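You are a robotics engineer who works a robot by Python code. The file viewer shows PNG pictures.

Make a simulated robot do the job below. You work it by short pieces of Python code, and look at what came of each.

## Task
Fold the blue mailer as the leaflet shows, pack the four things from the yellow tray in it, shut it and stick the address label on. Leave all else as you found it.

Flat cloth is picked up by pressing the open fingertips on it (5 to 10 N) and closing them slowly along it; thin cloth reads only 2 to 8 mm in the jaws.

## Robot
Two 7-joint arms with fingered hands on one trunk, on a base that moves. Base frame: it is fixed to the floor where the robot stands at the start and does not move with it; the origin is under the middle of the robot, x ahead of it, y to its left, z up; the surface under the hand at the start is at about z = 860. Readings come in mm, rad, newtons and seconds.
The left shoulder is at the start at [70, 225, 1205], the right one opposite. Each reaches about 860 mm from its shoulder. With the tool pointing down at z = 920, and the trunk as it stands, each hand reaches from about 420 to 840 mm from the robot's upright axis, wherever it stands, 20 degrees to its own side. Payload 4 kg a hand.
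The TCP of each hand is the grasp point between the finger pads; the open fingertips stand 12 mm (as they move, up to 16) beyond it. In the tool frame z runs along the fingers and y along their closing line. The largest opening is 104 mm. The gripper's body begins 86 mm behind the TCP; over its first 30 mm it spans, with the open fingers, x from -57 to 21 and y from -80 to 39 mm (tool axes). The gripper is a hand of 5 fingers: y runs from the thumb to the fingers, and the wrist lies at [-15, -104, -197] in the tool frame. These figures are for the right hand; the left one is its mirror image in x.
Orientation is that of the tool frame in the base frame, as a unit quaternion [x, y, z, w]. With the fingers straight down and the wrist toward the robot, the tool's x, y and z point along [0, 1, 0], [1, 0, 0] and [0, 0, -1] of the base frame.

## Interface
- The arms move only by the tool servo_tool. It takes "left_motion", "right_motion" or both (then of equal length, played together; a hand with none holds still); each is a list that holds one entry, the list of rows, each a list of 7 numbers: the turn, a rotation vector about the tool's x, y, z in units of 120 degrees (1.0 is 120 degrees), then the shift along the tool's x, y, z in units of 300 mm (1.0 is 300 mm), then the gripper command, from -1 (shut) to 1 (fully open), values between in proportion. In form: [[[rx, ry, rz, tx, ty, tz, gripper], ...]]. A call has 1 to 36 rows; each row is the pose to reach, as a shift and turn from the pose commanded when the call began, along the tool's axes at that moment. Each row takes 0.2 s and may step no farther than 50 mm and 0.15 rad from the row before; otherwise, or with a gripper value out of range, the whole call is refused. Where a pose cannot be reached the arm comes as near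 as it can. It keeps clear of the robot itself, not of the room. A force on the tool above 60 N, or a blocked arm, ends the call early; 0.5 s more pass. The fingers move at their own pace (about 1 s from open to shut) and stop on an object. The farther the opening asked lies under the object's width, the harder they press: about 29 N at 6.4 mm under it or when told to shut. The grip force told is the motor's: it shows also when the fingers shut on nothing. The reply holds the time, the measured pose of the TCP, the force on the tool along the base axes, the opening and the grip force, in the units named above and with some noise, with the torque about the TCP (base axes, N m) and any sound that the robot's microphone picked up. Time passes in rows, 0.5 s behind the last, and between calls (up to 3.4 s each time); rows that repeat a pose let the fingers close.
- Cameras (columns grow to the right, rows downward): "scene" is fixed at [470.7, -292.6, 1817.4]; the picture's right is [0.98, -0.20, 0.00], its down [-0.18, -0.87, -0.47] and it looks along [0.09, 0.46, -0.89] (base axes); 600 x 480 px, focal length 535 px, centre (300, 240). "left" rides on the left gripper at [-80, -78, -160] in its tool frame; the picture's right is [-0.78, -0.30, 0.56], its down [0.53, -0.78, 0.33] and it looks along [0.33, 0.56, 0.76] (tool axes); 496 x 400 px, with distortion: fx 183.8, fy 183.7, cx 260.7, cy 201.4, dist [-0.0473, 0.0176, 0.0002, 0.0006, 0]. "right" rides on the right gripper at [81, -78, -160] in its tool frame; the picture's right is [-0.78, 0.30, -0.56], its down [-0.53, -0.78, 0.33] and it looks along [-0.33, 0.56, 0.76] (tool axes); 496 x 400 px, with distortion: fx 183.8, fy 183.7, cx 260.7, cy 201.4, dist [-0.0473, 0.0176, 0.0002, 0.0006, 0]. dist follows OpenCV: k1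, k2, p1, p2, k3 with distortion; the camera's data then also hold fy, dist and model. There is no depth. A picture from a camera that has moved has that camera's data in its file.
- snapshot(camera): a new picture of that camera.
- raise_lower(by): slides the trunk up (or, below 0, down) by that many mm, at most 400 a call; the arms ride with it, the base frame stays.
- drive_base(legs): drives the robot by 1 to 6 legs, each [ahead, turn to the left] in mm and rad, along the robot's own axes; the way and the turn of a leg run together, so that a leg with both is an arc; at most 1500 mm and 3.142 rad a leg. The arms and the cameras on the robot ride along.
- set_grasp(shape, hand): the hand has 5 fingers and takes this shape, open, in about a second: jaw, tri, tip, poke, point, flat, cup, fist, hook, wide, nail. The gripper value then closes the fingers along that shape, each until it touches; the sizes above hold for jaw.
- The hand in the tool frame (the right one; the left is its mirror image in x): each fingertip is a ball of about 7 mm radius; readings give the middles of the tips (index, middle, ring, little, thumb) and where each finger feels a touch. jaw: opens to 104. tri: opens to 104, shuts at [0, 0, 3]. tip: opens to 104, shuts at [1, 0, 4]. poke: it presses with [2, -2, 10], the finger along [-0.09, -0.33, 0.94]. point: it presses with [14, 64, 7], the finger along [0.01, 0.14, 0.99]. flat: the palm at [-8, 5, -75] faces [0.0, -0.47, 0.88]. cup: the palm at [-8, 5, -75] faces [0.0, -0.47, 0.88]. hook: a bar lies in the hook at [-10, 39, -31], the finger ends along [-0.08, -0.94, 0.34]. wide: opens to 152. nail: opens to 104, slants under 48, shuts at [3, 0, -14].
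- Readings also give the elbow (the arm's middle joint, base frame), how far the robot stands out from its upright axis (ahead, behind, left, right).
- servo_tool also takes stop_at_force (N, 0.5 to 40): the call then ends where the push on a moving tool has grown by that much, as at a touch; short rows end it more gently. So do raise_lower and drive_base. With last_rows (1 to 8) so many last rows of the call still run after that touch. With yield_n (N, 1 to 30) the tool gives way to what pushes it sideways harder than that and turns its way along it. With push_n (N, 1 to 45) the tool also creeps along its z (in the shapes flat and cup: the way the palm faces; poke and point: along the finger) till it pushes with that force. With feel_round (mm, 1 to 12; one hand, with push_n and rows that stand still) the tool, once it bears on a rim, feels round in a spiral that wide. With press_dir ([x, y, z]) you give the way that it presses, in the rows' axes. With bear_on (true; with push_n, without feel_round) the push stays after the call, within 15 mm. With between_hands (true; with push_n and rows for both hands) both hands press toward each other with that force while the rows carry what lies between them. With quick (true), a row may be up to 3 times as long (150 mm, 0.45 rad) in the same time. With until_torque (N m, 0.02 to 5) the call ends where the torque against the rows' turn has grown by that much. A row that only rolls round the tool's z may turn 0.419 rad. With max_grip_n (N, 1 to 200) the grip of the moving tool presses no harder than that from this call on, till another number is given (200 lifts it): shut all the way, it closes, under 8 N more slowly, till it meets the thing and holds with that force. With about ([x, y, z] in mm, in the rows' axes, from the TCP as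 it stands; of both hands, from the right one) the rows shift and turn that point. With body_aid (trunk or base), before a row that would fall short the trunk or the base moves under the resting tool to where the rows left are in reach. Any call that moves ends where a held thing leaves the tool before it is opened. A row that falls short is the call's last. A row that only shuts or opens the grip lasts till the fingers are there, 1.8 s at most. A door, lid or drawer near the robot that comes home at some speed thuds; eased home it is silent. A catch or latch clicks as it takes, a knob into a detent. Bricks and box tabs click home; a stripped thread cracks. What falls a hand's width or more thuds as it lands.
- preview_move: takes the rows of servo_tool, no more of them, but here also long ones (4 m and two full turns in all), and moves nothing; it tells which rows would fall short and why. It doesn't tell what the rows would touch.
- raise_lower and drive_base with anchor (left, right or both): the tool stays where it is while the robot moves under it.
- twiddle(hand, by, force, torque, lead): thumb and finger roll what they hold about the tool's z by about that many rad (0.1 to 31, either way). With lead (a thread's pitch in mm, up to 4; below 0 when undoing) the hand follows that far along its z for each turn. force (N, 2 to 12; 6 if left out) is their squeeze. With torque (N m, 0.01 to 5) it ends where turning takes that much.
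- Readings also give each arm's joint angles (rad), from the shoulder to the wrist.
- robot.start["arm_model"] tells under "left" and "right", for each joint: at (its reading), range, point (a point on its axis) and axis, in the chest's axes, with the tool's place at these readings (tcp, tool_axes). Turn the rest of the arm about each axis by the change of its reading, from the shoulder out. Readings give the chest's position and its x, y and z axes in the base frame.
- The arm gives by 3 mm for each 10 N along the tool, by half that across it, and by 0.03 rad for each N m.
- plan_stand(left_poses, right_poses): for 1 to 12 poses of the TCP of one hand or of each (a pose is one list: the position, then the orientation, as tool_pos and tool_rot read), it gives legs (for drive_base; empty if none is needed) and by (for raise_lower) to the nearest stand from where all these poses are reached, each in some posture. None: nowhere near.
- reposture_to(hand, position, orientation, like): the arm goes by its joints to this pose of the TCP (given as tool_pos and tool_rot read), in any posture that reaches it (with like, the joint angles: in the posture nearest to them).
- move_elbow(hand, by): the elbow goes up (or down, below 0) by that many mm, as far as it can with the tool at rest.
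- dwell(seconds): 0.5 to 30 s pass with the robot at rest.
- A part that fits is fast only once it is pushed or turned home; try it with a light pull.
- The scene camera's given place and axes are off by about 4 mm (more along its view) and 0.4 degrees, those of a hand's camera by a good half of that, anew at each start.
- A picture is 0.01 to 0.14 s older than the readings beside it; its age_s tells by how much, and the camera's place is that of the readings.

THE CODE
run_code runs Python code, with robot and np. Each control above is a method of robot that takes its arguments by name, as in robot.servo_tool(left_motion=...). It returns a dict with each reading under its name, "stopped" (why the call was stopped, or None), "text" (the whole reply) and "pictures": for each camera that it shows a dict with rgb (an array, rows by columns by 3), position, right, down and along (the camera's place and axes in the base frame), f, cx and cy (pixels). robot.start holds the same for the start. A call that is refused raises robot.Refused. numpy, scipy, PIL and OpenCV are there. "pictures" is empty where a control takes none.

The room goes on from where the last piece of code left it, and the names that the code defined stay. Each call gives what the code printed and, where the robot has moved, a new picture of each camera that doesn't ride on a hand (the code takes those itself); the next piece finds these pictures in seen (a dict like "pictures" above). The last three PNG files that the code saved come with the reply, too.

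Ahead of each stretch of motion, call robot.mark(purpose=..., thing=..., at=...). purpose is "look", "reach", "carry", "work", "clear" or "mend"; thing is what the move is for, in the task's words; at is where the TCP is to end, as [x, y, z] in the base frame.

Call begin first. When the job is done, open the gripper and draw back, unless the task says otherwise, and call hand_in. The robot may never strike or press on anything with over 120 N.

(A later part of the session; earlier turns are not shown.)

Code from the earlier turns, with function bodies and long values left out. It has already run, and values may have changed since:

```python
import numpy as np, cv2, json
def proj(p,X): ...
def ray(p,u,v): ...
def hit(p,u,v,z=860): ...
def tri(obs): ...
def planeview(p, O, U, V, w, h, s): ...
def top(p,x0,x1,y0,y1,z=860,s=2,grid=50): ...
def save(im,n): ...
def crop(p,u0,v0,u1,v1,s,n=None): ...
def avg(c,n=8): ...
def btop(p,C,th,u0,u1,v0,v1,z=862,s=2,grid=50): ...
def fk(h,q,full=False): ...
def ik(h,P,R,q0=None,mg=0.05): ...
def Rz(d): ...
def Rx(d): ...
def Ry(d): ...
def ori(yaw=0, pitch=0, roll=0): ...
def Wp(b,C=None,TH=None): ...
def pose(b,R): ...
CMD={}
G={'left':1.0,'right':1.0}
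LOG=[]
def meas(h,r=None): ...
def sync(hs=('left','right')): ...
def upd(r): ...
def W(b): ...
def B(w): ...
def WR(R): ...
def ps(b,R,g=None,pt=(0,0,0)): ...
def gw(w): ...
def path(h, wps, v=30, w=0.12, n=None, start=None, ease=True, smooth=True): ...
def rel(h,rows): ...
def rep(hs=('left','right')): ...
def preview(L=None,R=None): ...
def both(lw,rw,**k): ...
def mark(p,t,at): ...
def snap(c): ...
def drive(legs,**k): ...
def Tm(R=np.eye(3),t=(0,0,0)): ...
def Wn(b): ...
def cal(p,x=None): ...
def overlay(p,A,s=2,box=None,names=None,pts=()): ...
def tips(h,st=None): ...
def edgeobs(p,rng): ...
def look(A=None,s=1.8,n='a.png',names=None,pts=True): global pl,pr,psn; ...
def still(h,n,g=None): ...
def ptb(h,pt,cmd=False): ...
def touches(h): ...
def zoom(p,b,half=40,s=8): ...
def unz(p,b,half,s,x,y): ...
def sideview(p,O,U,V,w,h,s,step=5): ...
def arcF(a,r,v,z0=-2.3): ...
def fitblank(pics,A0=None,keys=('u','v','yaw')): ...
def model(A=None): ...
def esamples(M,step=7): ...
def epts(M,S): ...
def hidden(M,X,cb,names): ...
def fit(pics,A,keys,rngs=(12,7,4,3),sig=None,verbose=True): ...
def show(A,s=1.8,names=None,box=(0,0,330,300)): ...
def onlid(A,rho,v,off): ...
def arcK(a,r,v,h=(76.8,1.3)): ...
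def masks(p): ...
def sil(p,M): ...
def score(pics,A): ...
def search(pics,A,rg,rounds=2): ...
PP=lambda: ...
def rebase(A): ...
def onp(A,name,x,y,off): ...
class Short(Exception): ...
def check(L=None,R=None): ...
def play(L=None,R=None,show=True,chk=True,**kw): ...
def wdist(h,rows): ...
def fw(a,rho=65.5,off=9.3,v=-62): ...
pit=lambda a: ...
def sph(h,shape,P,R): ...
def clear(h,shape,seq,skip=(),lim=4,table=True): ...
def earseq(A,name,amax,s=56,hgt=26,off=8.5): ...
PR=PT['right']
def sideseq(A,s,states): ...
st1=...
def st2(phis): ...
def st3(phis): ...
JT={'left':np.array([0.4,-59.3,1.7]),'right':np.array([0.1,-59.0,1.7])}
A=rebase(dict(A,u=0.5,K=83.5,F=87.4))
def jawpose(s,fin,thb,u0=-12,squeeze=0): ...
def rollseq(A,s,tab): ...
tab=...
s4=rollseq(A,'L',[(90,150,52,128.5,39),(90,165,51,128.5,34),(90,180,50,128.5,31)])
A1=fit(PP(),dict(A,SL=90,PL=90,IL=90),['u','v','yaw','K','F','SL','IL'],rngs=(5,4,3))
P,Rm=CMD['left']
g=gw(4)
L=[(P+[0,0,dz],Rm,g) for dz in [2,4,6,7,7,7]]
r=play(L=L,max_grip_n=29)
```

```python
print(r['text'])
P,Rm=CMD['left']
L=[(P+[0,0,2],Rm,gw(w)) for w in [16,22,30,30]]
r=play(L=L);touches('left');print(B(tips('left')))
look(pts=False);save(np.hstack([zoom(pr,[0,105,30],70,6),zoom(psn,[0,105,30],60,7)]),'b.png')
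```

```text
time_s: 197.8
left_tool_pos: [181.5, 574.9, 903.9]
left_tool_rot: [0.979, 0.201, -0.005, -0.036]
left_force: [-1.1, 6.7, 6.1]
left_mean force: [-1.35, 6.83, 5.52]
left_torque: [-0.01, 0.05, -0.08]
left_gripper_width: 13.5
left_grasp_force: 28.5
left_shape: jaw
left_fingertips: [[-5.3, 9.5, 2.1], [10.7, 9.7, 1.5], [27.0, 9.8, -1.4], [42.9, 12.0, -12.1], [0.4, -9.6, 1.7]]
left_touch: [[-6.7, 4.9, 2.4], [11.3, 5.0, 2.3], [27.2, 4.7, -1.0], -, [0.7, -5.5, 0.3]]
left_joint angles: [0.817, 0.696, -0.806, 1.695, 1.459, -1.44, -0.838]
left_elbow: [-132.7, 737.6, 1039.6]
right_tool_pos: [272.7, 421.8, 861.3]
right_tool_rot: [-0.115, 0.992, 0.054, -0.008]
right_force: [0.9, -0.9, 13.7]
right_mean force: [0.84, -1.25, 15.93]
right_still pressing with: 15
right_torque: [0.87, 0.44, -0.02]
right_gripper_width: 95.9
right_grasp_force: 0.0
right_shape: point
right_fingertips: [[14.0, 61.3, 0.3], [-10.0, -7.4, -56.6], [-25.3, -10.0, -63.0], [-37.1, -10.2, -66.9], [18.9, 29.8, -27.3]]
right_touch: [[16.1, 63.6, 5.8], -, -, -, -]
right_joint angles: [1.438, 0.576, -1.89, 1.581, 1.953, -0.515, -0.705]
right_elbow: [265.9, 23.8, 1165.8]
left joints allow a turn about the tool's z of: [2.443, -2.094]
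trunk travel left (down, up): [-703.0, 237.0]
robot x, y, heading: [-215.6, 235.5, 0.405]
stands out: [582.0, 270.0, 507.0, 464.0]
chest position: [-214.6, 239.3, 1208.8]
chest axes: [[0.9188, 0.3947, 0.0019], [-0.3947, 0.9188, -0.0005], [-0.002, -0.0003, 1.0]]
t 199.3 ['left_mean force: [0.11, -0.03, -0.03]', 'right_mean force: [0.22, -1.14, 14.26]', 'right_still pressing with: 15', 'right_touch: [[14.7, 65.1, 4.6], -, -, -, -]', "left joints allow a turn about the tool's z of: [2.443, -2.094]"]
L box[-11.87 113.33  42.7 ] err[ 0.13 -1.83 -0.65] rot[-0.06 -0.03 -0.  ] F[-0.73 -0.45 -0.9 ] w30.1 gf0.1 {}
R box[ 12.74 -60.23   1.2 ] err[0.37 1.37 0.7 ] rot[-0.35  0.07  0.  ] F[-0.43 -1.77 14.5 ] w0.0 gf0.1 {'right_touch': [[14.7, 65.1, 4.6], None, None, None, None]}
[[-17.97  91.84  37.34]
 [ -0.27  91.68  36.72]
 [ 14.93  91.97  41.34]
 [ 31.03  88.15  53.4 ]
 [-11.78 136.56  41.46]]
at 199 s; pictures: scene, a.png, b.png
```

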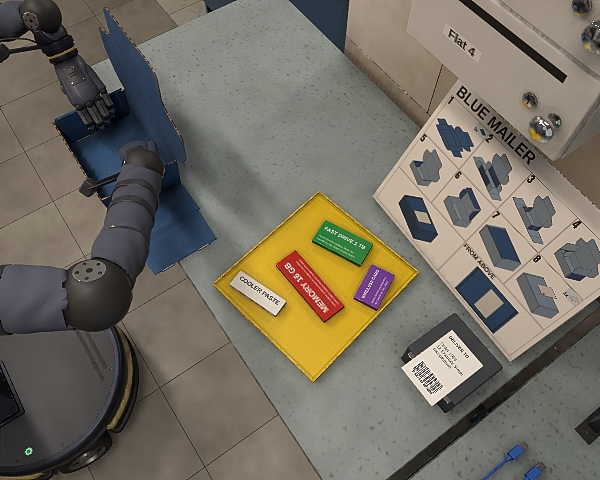

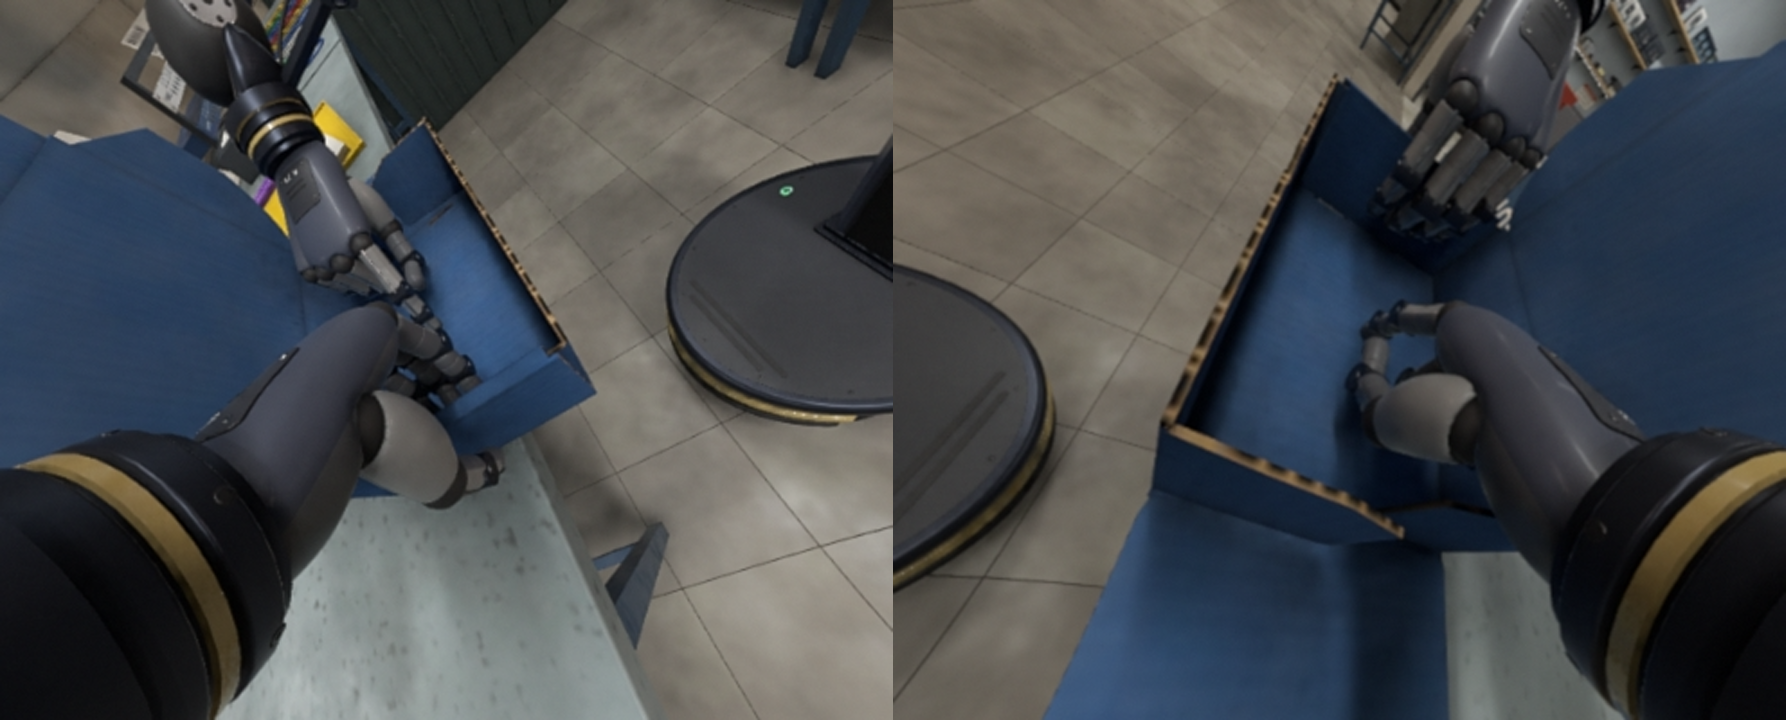

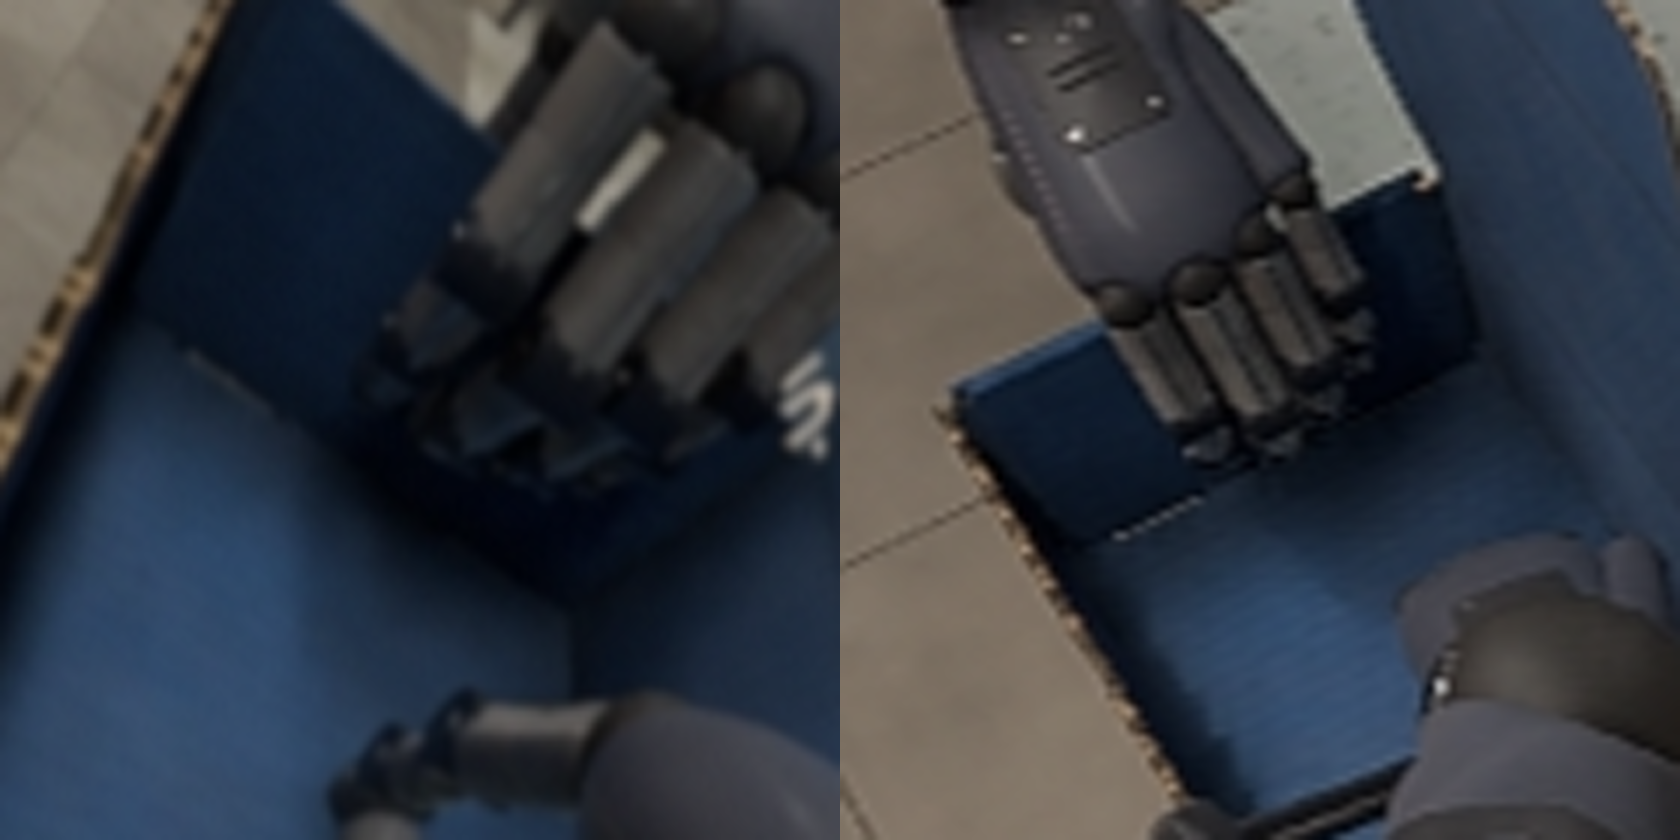

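```python
print([(l['time_s'],k,l[k]) for l in LOG for k in l if ('sound' in k or 'hear' in k or 'micro' in k)][:10]);print([ (l['time_s'],x) for l in LOG for x in l['text'].split('\n') if 'click' in x or 'sound' in x])
A1=fit(PP(),dict(A,SL=88,PL=90,IL=90),['u','v','yaw','K','F','SL','PL','IL'],rngs=(5,4,3));print(model(A1)['IL'][1])
def enh(p):
    q=dict(p);q['rgb']=(255*(p['rgb']/255.)**0.55).astype(np.uint8);return q
q=cal(enh(pr));U_=WR(np.eye(3))[:,0];V_=WR(np.eye(3))[:,1]
a=planeview(q,W([-90,135,2.5]),U_,-V_,180,60,7).copy()
b=planeview(cal(enh(psn)),W([-90,135,2.5]),U_,-V_,180,60,7).copy()
for im in (a,b):
    for v in (119,111,105): cv2.line(im,(0,int((135-v)*7)),(30,int((135-v)*7)),(255,255,0),1);cv2.putText(im,str(v),(32,int((135-v)*7)+4),0,0.5,(255,255,0),1)
save(np.vstack([a,b]),'c.png');show(A1)
```

```text
[]
[]
{'u': (0.9, 0.1), 'v': (-0.2, 0.1), 'yaw': (0.2, 0.1), 'K': (85.2, 0.1), 'F': (86.9, 0.2), 'SL': (86.1, 0.4), 'PL': (79.4, 3.3), 'IL': (98.5, 2.9)} n 692 med 0.6
[[-72.62 116.61  80.95]
 [ 73.38 117.23  80.95]
 [ 70.91 109.36   7.37]
 [-70.08 108.76   7.37]]
at 199 s; pictures: c.png, a.png, b.png
```

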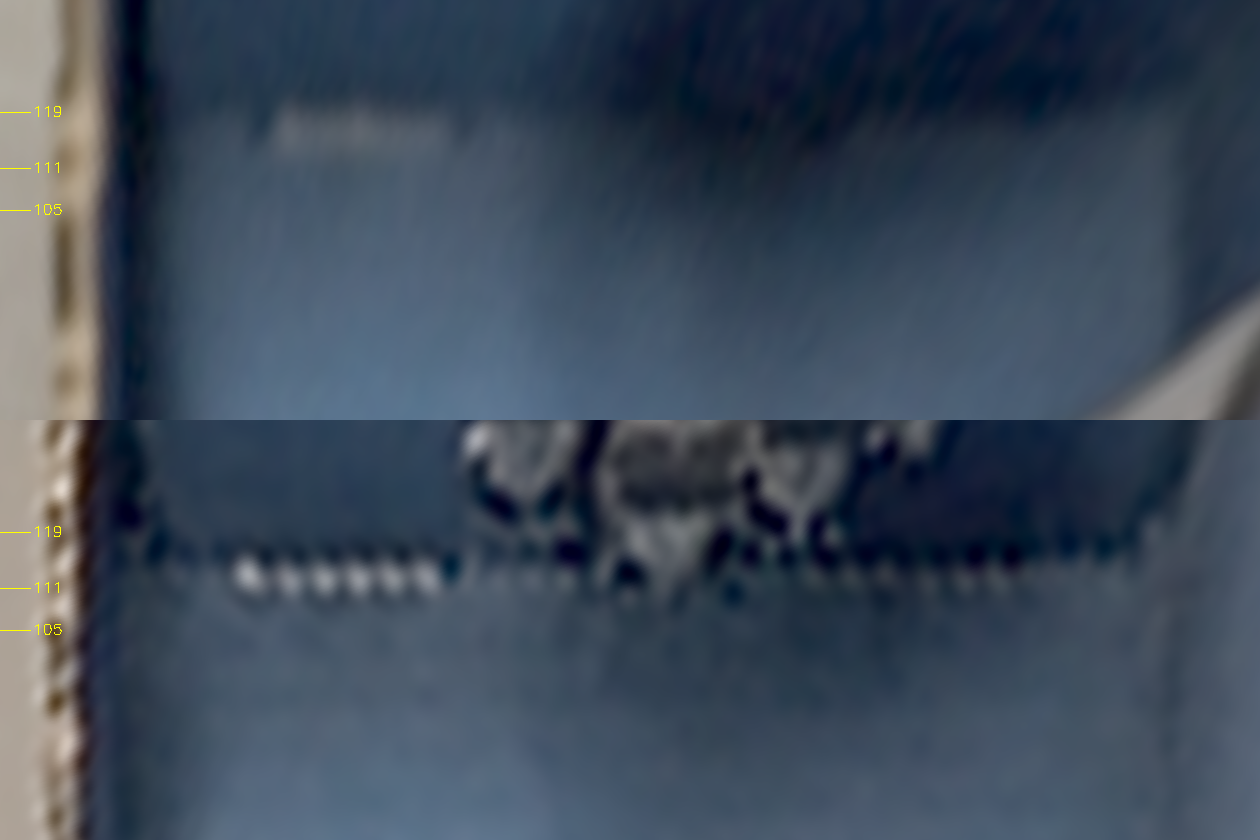

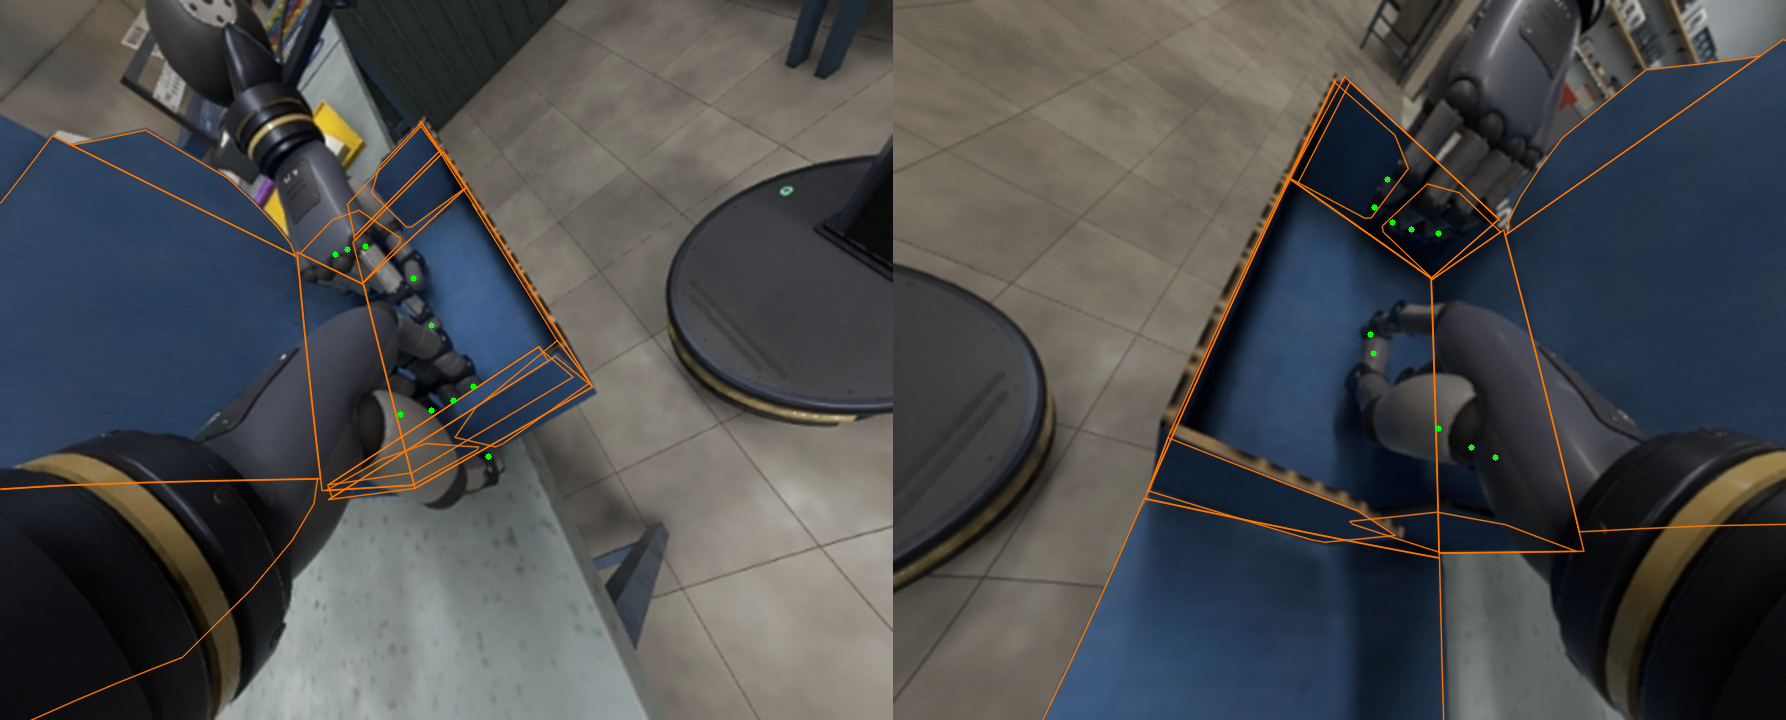

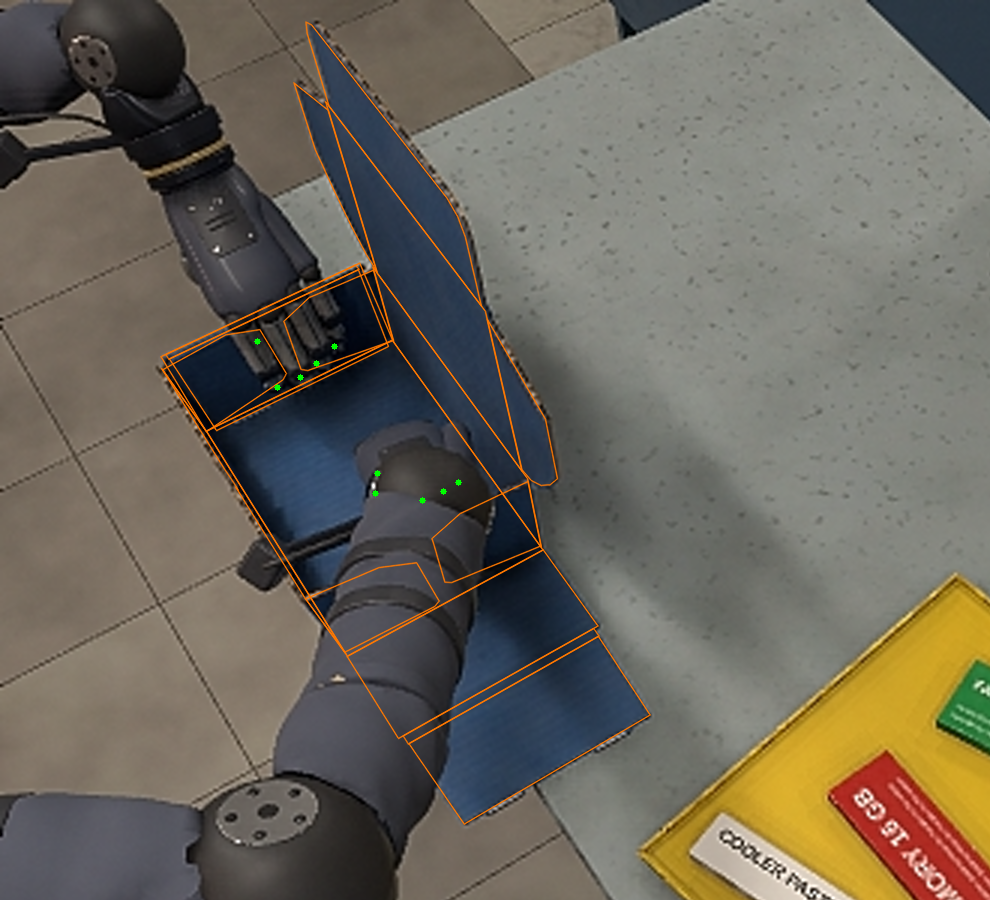

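```python
A=rebase(dict(A1,SL=88,PL=90,IL=90,v=0.5));sync(['left'])
c=ptb('right',PR,True)
mark('reach','blue mailer: right side wall',W([-85,-277,-15]))
Rw=[ps(c+[0,0,45],ori(80,4),1.0,PR),ps([0,-50,110],ori(80,0),1.0,PR),ps([-20,-160,112],ori(70,5),1.0,PR),ps([-105,-262,55],ori(42,35),1.0,PR),ps([-105,-285,5],ori(35,50),1.0,PR),ps([-93,-280,-15],ori(35,52),1.0,PR)]
R=path('right',Rw,v=30)
L=path('left',[ps([-10,114,102],ori(-90,-2),gw(30)),ps([-5,100,108],ori(-90,0),gw(15))],n=6)
L+=path('left',[ps([2,40,95],ori(-90,0),gw(2)),ps([2,25,50],ori(-90,0),gw(2)),ps([2,25,18],ori(-90,0),gw(2))],n=len(R)-6,start=L[-1])
clear('right','point',[(x,A) for x in R[1:]]);print(len(R),wdist('right',R))
r=play(L,R,max_grip_n=20);sync()
r=play(L=still('left',6),push_n=20,bear_on=True);touches('left');print(r['right_joint angles'],B(r['right_elbow']),ptb('right',PR))
look();A=fit(PP(),A,['u','v','yaw','K','F','FR','KR','SL'],rngs=(8,5,4,3));show(A)
```

```text
clear right {}
19 [474. 467. 458. 450. 442. 428. 415. 404. 392. 370. 351. 338. 332. 334. 345. 373. 406. 431. 445.]
t 206.5 ["left joints allow a turn about the tool's z of: [2.443, -2.094]", "right joints allow a turn about the tool's z of: [1.92, -5.061]"]
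L box[ 2.66 26.29 21.8 ] err[0.66 1.29 3.8 ] rot[ 0.02 -0.11 -0.21] F[0.43 0.25 0.4 ] w0.0 gf20.2 {}
R box[-116.23 -315.04  -64.3 ] err[ 0.51 -1.32  0.34] rot[ 1.23 -0.67 -1.07] F[0.04 0.85 1.  ] w0.0 gf0.2 {}
t 207.9 ['left_mean force: [-0.43, 0.25, 12.49]', 'left_still pressing with: 20', 'right_mean force: [-0.25, -0.01, -0.23]', "left joints allow a turn about the tool's z of: [2.443, -2.269]"]
L box[ 3.61 24.46 14.1 ] err[0. 0. 0.] rot[0. 0. 0.] F[-1.1   0.48 18.9 ] w0.0 gf20.4 {}
R box[-116.75 -316.23  -64.2 ] err[-0.51 -1.19  0.1 ] rot[-0.19 -0.04 -0.1 ] F[ 0.42 -0.29  0.1 ] w0.0 gf0.0 {}
[-0.501, 0.293, 0.349, 1.745, 2.117, -0.908, -1.836] [-574.44 -363.87   62.4 ] [ -93.05 -280.98  -15.62]
{'u': (-1.3, 0.2), 'v': (-4.7, 0.3), 'yaw': (0.1, 0.0), 'K': (84.9, 0.1), 'F': (86.4, 0.2), 'FR': (83.6, 0.7), 'KR': (94.4, 0.8), 'SL': (85.4, 0.2)} n 863 med 0.53
at 208 s; pictures: scene, a.png, b.png
```

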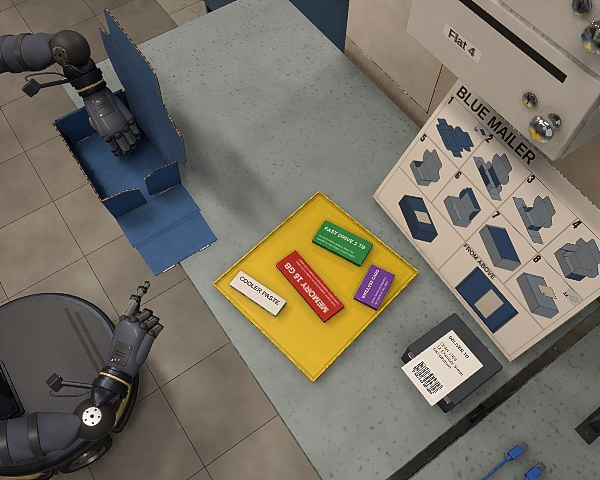

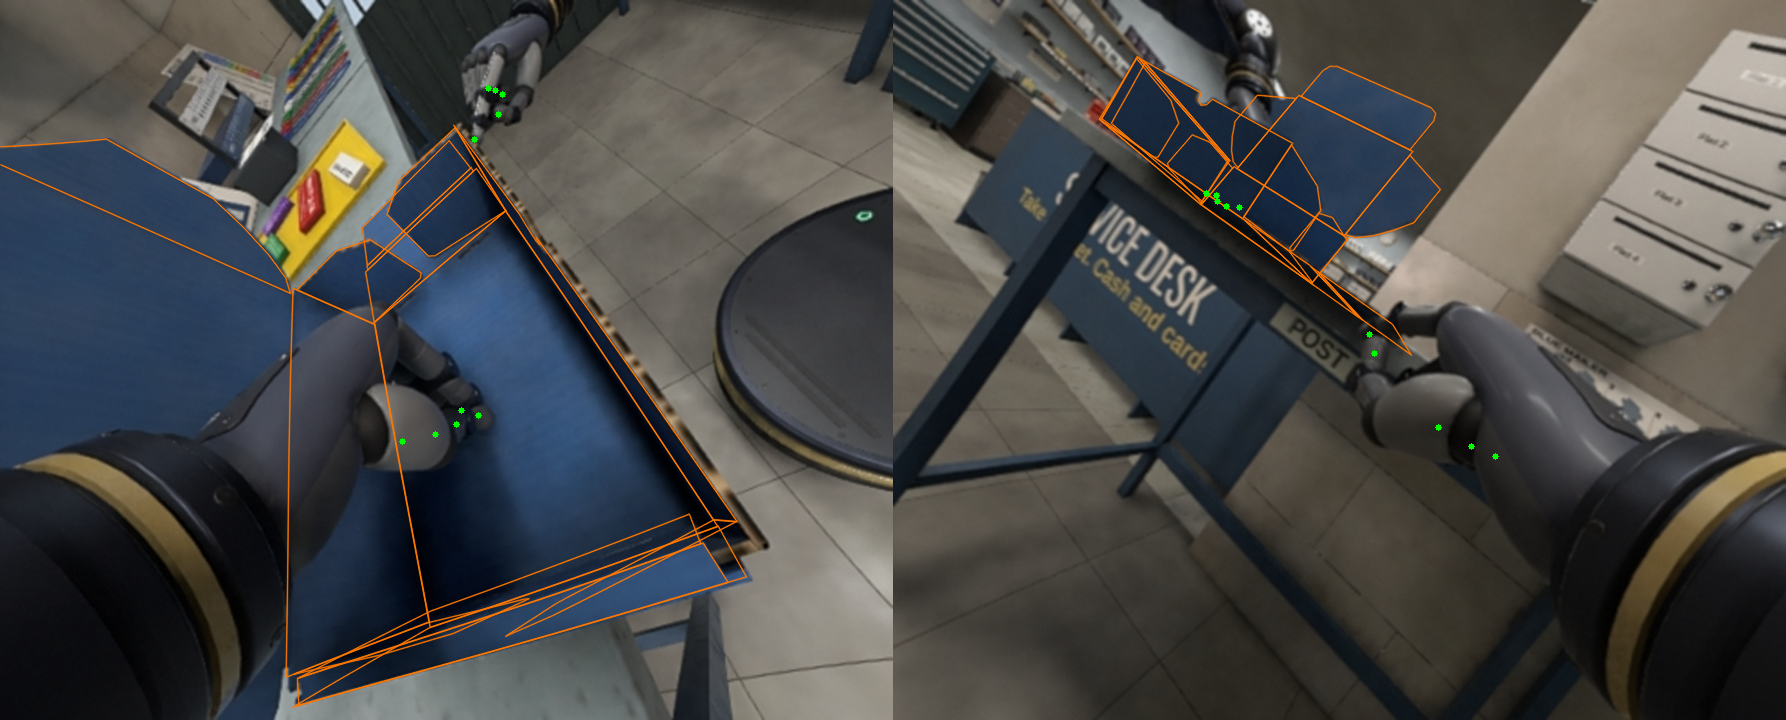

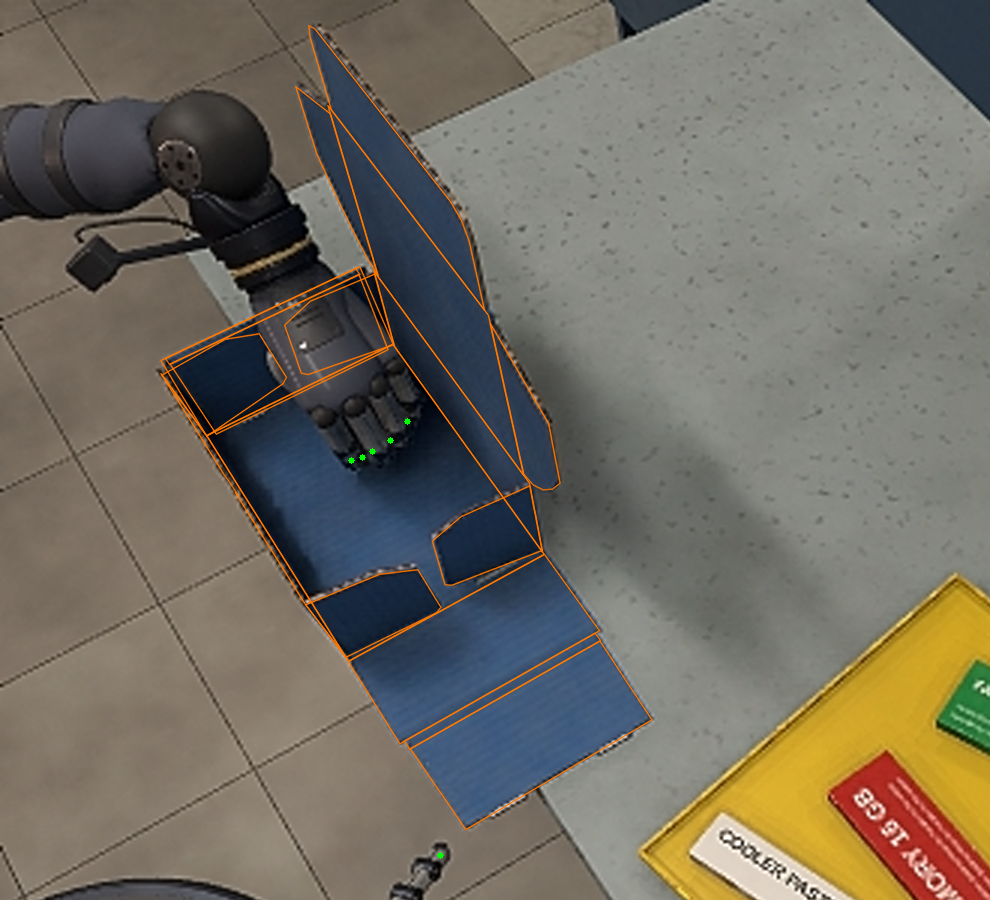

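```python
A=rebase(dict(A,SL=86))
s1=sideseq(A,'R',st1)
st23=[(np.interp(f,[17,50,74,95,115],[91,90,87,83,78]),f*0.55,f*0.45,np.interp(f,[17,90],[-35,-22]),np.interp(f,[60,100],[54,48]),8.5,np.interp(f,[17,90],[62,80]),np.interp(f,[17,90,115],[32,5,-4])) for f in np.linspace(26,113,10)]
s2=sideseq(A,'R',st23);clear('right','point',s1+s2)
mark('work','blue mailer: right side wall',s1[-1][0][0])
R=path('right',[x[0] for x in s1],v=16)
r=play(R=R);touches('right')
look();A1=fit(PP(),s1[-1][1],['u','v','yaw','K','F','SR','PR'],rngs=(6,4,3));show(A1)
```

```text
clear right {('dip', 'IR'): (3.0, 5), ('tip', 'IR'): (0.4, 6)}
t 213.1 ['left_still pressing with: 20', 'right_touch: [[19.2, 68.3, 4.4], -, -, -, -]', "right joints allow a turn about the tool's z of: [1.92, -3.142]"]
L box[ 5.08 29.11 14.1 ] err[ 0.09 -0.04  0.  ] rot[0.11 0.02 0.  ] F[ 0.16  1.89 18.8 ] w0.0 gf20.3 {}
R box[ -48.4  -165.67  107.3 ] err[-0.67 -2.05 -1.05] rot[-0.08  0.02 -0.05] F[-0.64 -2.23  0.2 ] w0.0 gf0.0 {'right_touch': [[19.2, 68.3, 4.4], None, None, None, None]}
 touch right 0 [19.2, 68.3, 4.4] [ -37.15 -103.49  139.84]
{'u': (0.7, 0.2), 'v': (0.8, 0.1), 'yaw': (-0.1, 0.1), 'K': (85.0, 0.1), 'F': (85.8, 0.2), 'SR': (85.5, 0.5), 'PR': (17.6, 1.0)} n 675 med 0.55
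at 213 s; pictures: scene, a.png, b.png
```

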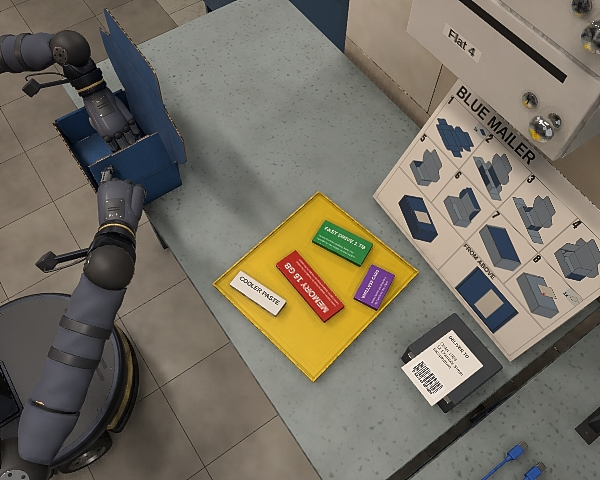

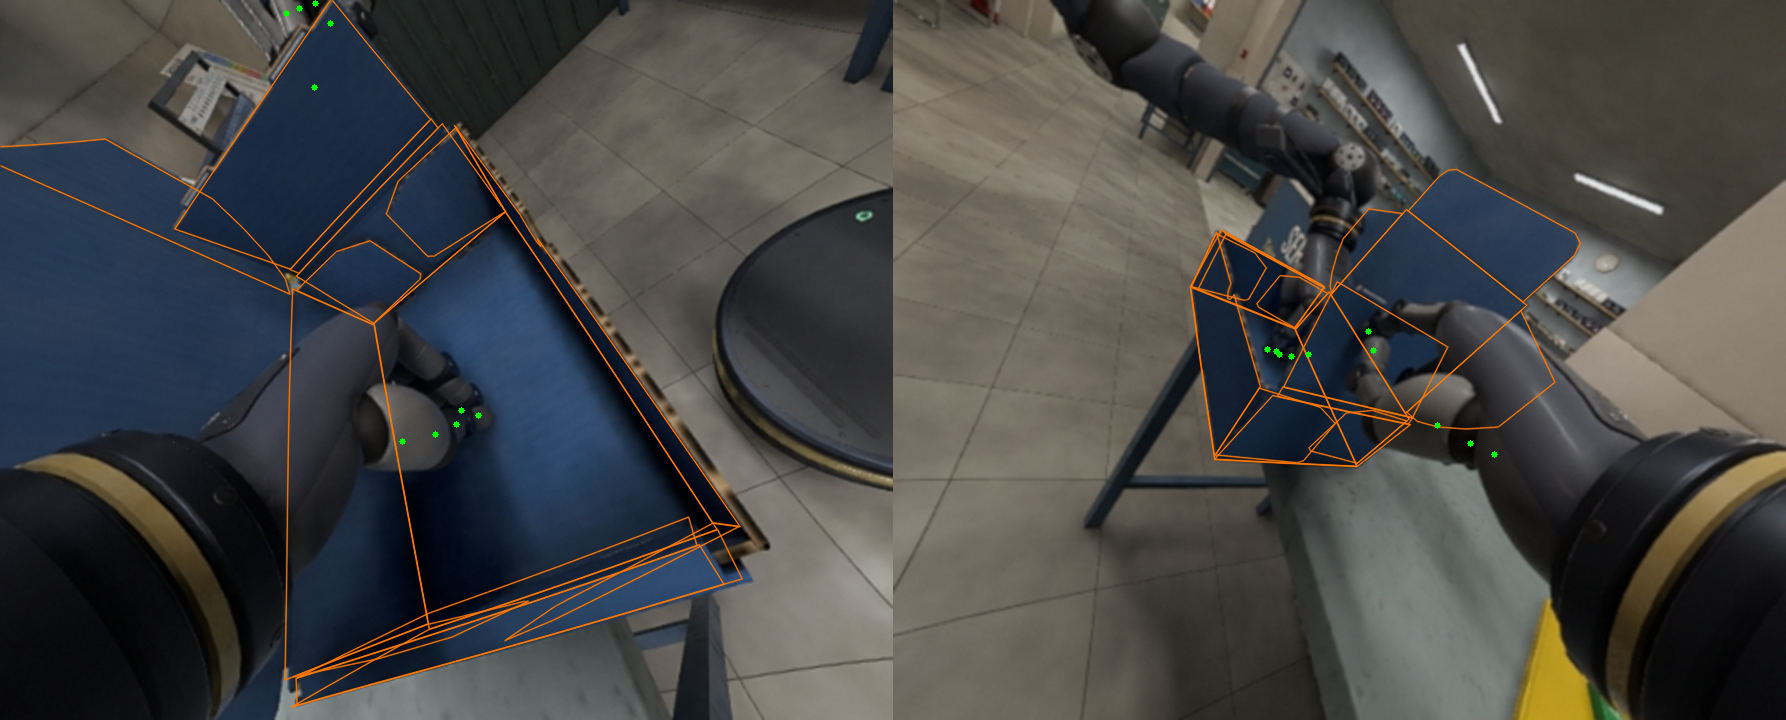

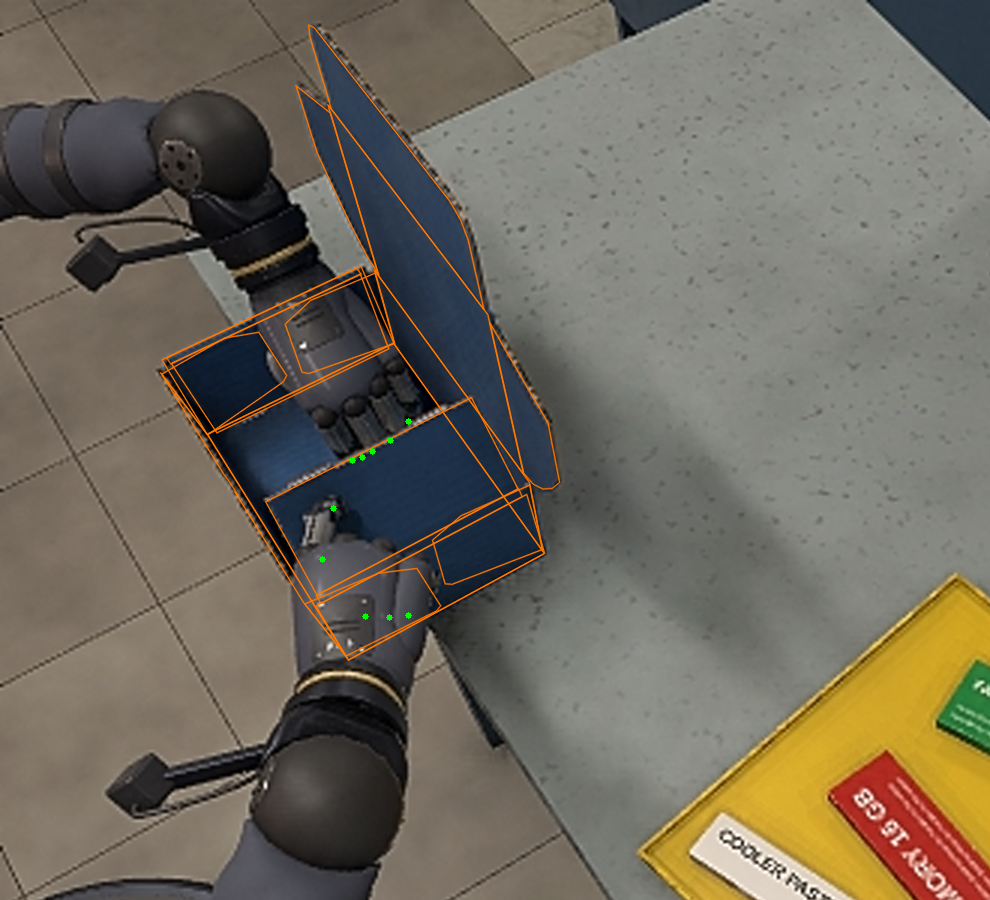

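```python
mark('work','blue mailer: right inner wall',s2[-1][0][0])
R=path('right',[x[0] for x in s2],v=11)
r=play(R=R);touches('right')
R=path('right',[ps([-22,-90,115],ori(82,5),1.0,PR),ps([-24,-108,154],ori(88,30),1.0,PR),ps([-12,-196,58],ori(90,50),1.0,JT['right'])],v=22)
r=play(R=R,show=False)
r=upd(robot.set_grasp(shape='jaw',hand='right'));G['right']=1.0;sync(['right']);print(B(tips('right')))
look();A1=search(PP(),dict(A,SR=62,PR=35,IR=25),dict(SR=(8,2),PR=(16,2)));A1=fit(PP(),A1,['u','v','yaw','K','F','SR','PR'],rngs=(6,4,3));show(A1);print(model(A1)['IR'][1])
```

```text
t 215.2 ['left_still pressing with: 20', 'right_touch: [[13.8, 63.7, 3.7], -, -, -, -]', "right joints allow a turn about the tool's z of: [1.745, -2.793]"]
L box[ 5.04 29.02 14.1 ] err[ 0.05 -0.13  0.  ] rot[-0.05  0.22 -0.11] F[ 0.63  0.71 20.1 ] w0.0 gf19.5 {}
R box[ -20.62 -145.55   84.5 ] err[-1.48 -1.16 -0.3 ] rot[-0.54  0.21 -0.04] F[-1.36  1.13  3.  ] w0.0 gf0.0 {'right_touch': [[13.8, 63.7, 3.7], None, None, None, None]}
 touch right 0 [13.8, 63.7, 3.7] [-23.25 -80.67  77.8 ]
[[ -19.29 -118.69  147.8 ]
 [  -2.39 -123.38  141.16]
 [  13.4  -124.39  144.85]
 [  30.26 -140.46  149.53]
 [ -14.45 -194.27   59.66]]
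search {'SR': 66.0, 'PR': 35.0}
{'u': (0.0, 0.2), 'v': (0.8, 0.1), 'yaw': (-0.2, 0.1), 'K': (84.9, 0.1), 'F': (86.1, 0.2), 'SR': (62.8, 0.4), 'PR': (36.3, 0.4)} n 697 med 0.69
[[  72.49 -152.91   78.05]
 [ -73.51 -152.4    78.05]
 [ -70.87 -110.84  139.27]
 [  70.13 -111.33  139.27]]
at 219 s; pictures: scene, a.png, b.png
```

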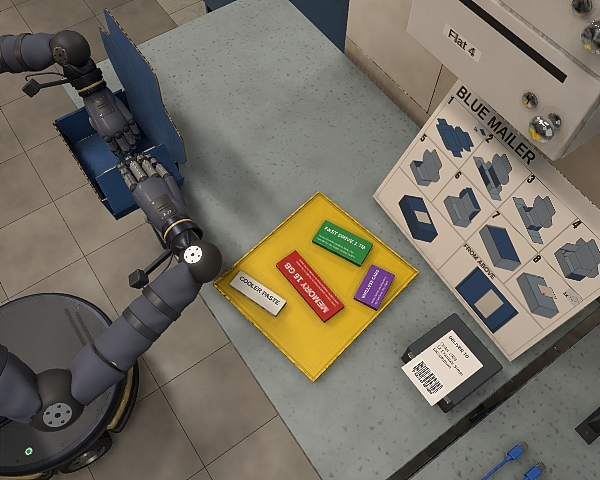

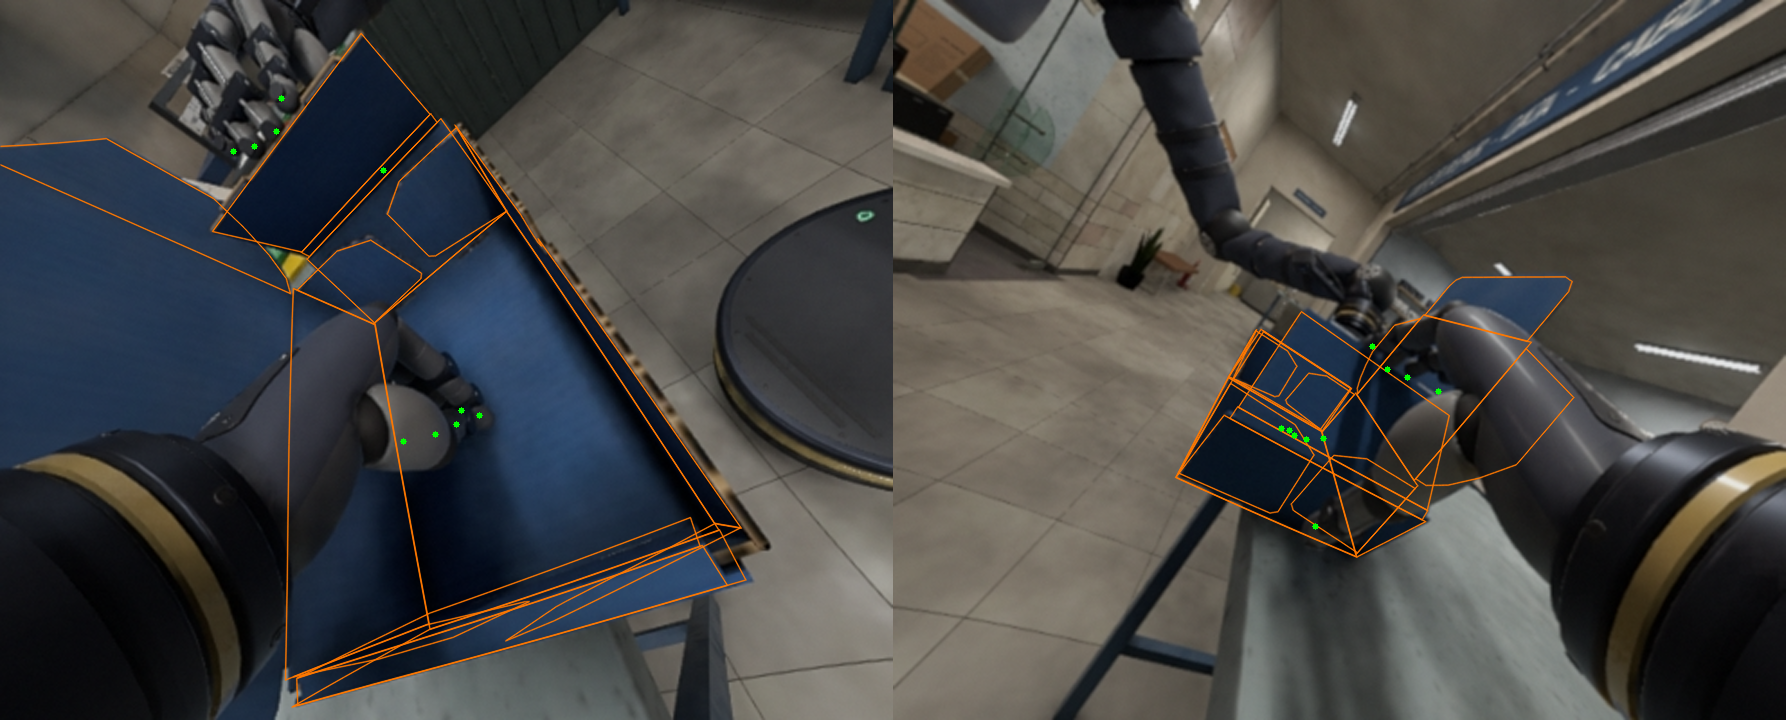

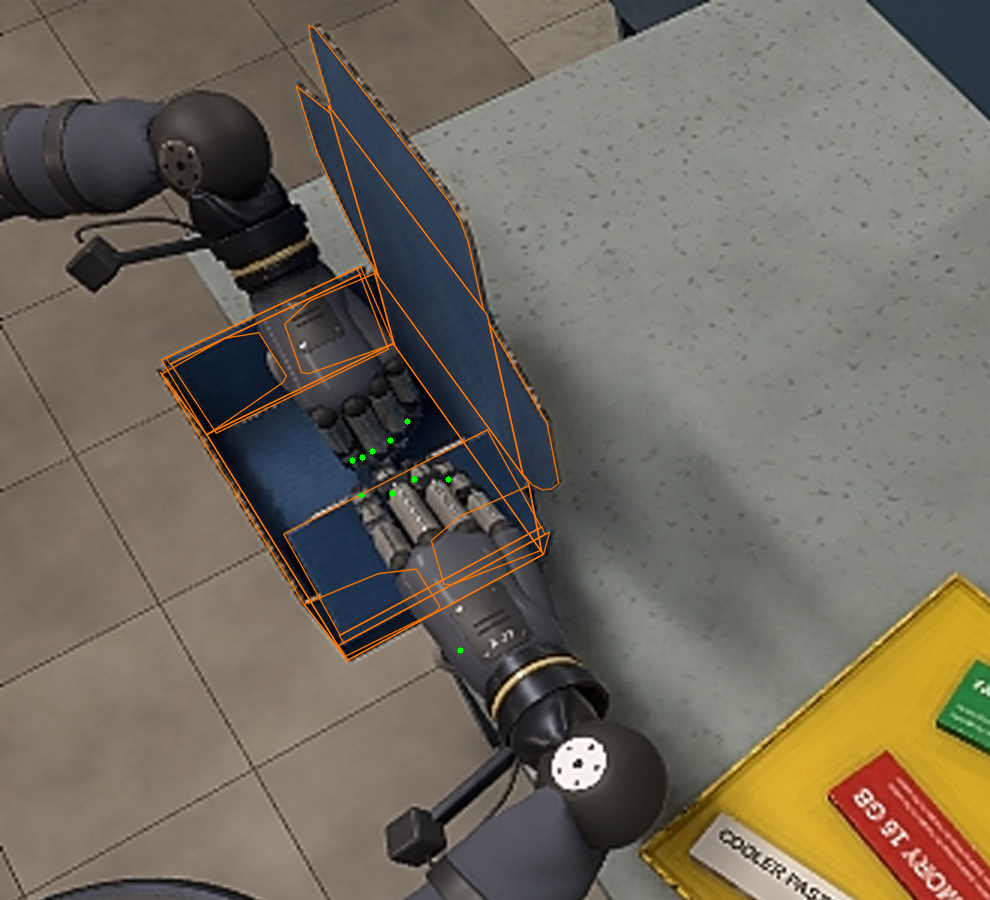

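```python
def jawpose(s,fin,thb,u0=-12,squeeze=0):
    sg=1 if s=='L' else -1;fin=np.array(fin,float);thb=np.array(thb,float)
    d=fin-thb;dist=np.linalg.norm(d);pit=np.degrees(np.arctan2(d[1],-d[0]));w=np.clip(dist-15,0,104)
    mid=(fin+thb)/2
    return ps([u0,sg*mid[0],mid[1]],ori(-sg*90,pit),gw(max(0,w-squeeze)),(0,-0.3,3.3)),pit,w
tab=[(66,58,62,186,55),(76,60,58,166,55),(84,68,55,143,52),(87,85,55,132,52),(87,102,55,130.5,51),(87,120,54,130.5,50),(87,137,52,130.5,48),(87,152,48,130.5,44),(87,167,43,130.5,42),(87,180,40,130.5,41)]
s4=rollseq(A,'R',tab)
mark('work','blue mailer: right inner wall',s4[-1][0][0])
R=path('right',[x[0] for x in s4],v=8,w=0.085)
R+=[(R[-1][0],R[-1][1],gw(3))]*3
r=play(R=R,max_grip_n=29);touches('right');print(B(tips('right')))
look(pts=False);save(np.hstack([zoom(enh(pl),[0,-105,30],70,6),zoom(psn,[0,-105,30],60,7)]),'b.png')
```

```text
66 58 [  -0. -122.  136.] 52 88
76 60 [  0. -99. 130.] 48 86
84 68 [  0. -78. 118.] 46 78
87 85 [  0. -64. 100.] 35 68
87 102 [  0. -61.  83.] 25 61
87 120 [  0. -64.  65.] 13 53
87 137 [  0. -72.  51.] 3 43
87 152 [  0. -84.  43.] -2 32
87 167 [  0. -96.  41.] -2 20
87 180 [   0. -105.   40.] -2 11
t 225.0 ['left_mean force: [-0.27, 0.06, 20.39]', 'left_still pressing with: 20', 'right_mean force: [-1.6, 4.55, -0.18]', 'right_touch: [[5.6, 15.8, 6.5], [-10.7, 16.0, 4.9], [-28.6, 13.3, 3.0], -, [1.6, -5.4, 1.2]]', "right joints allow a turn about the tool's z of: [1.92, -2.443]"]
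L box[ 5.09 28.89 14.  ] err[ 0.1  -0.26 -0.1 ] rot[-0.02  0.11 -0.22] F[ 0.05 -0.13 20.5 ] w0.0 gf20.2 {}
R box[ -11.42 -115.75   43.2 ] err[ 0.58  1.58 -0.6 ] rot[ 0.15  0.12 -0.25] F[0.37 3.87 0.  ] w23.0 gf18.0 {'right_touch': [[5.6, 15.8, 6.5], [-10.7, 16.0, 4.9], [-28.6, 13.3, 3.0], None, [1.6, -5.4, 1.2]]}
 touch right 0 [5.6, 15.8, 6.5] [ -17.11 -100.25   36.08]
 touch right 1 [-10.7, 16.0, 4.9] [ -0.8  -99.92  37.63]
 touch right 2 [-28.6, 13.3, 3.0] [  17.11 -102.46   39.6 ]
 touch right 4 [1.6, -5.4, 1.2] [ -13.   -121.2    42.22]
[[ -17.92  -95.75   38.6 ]
 [  -0.82  -95.97   38.87]
 [  16.39  -96.37   41.76]
 [  32.03  -99.32   53.85]
 [ -12.58 -126.78   42.95]]
at 225 s; pictures: scene, a.png, b.png
```

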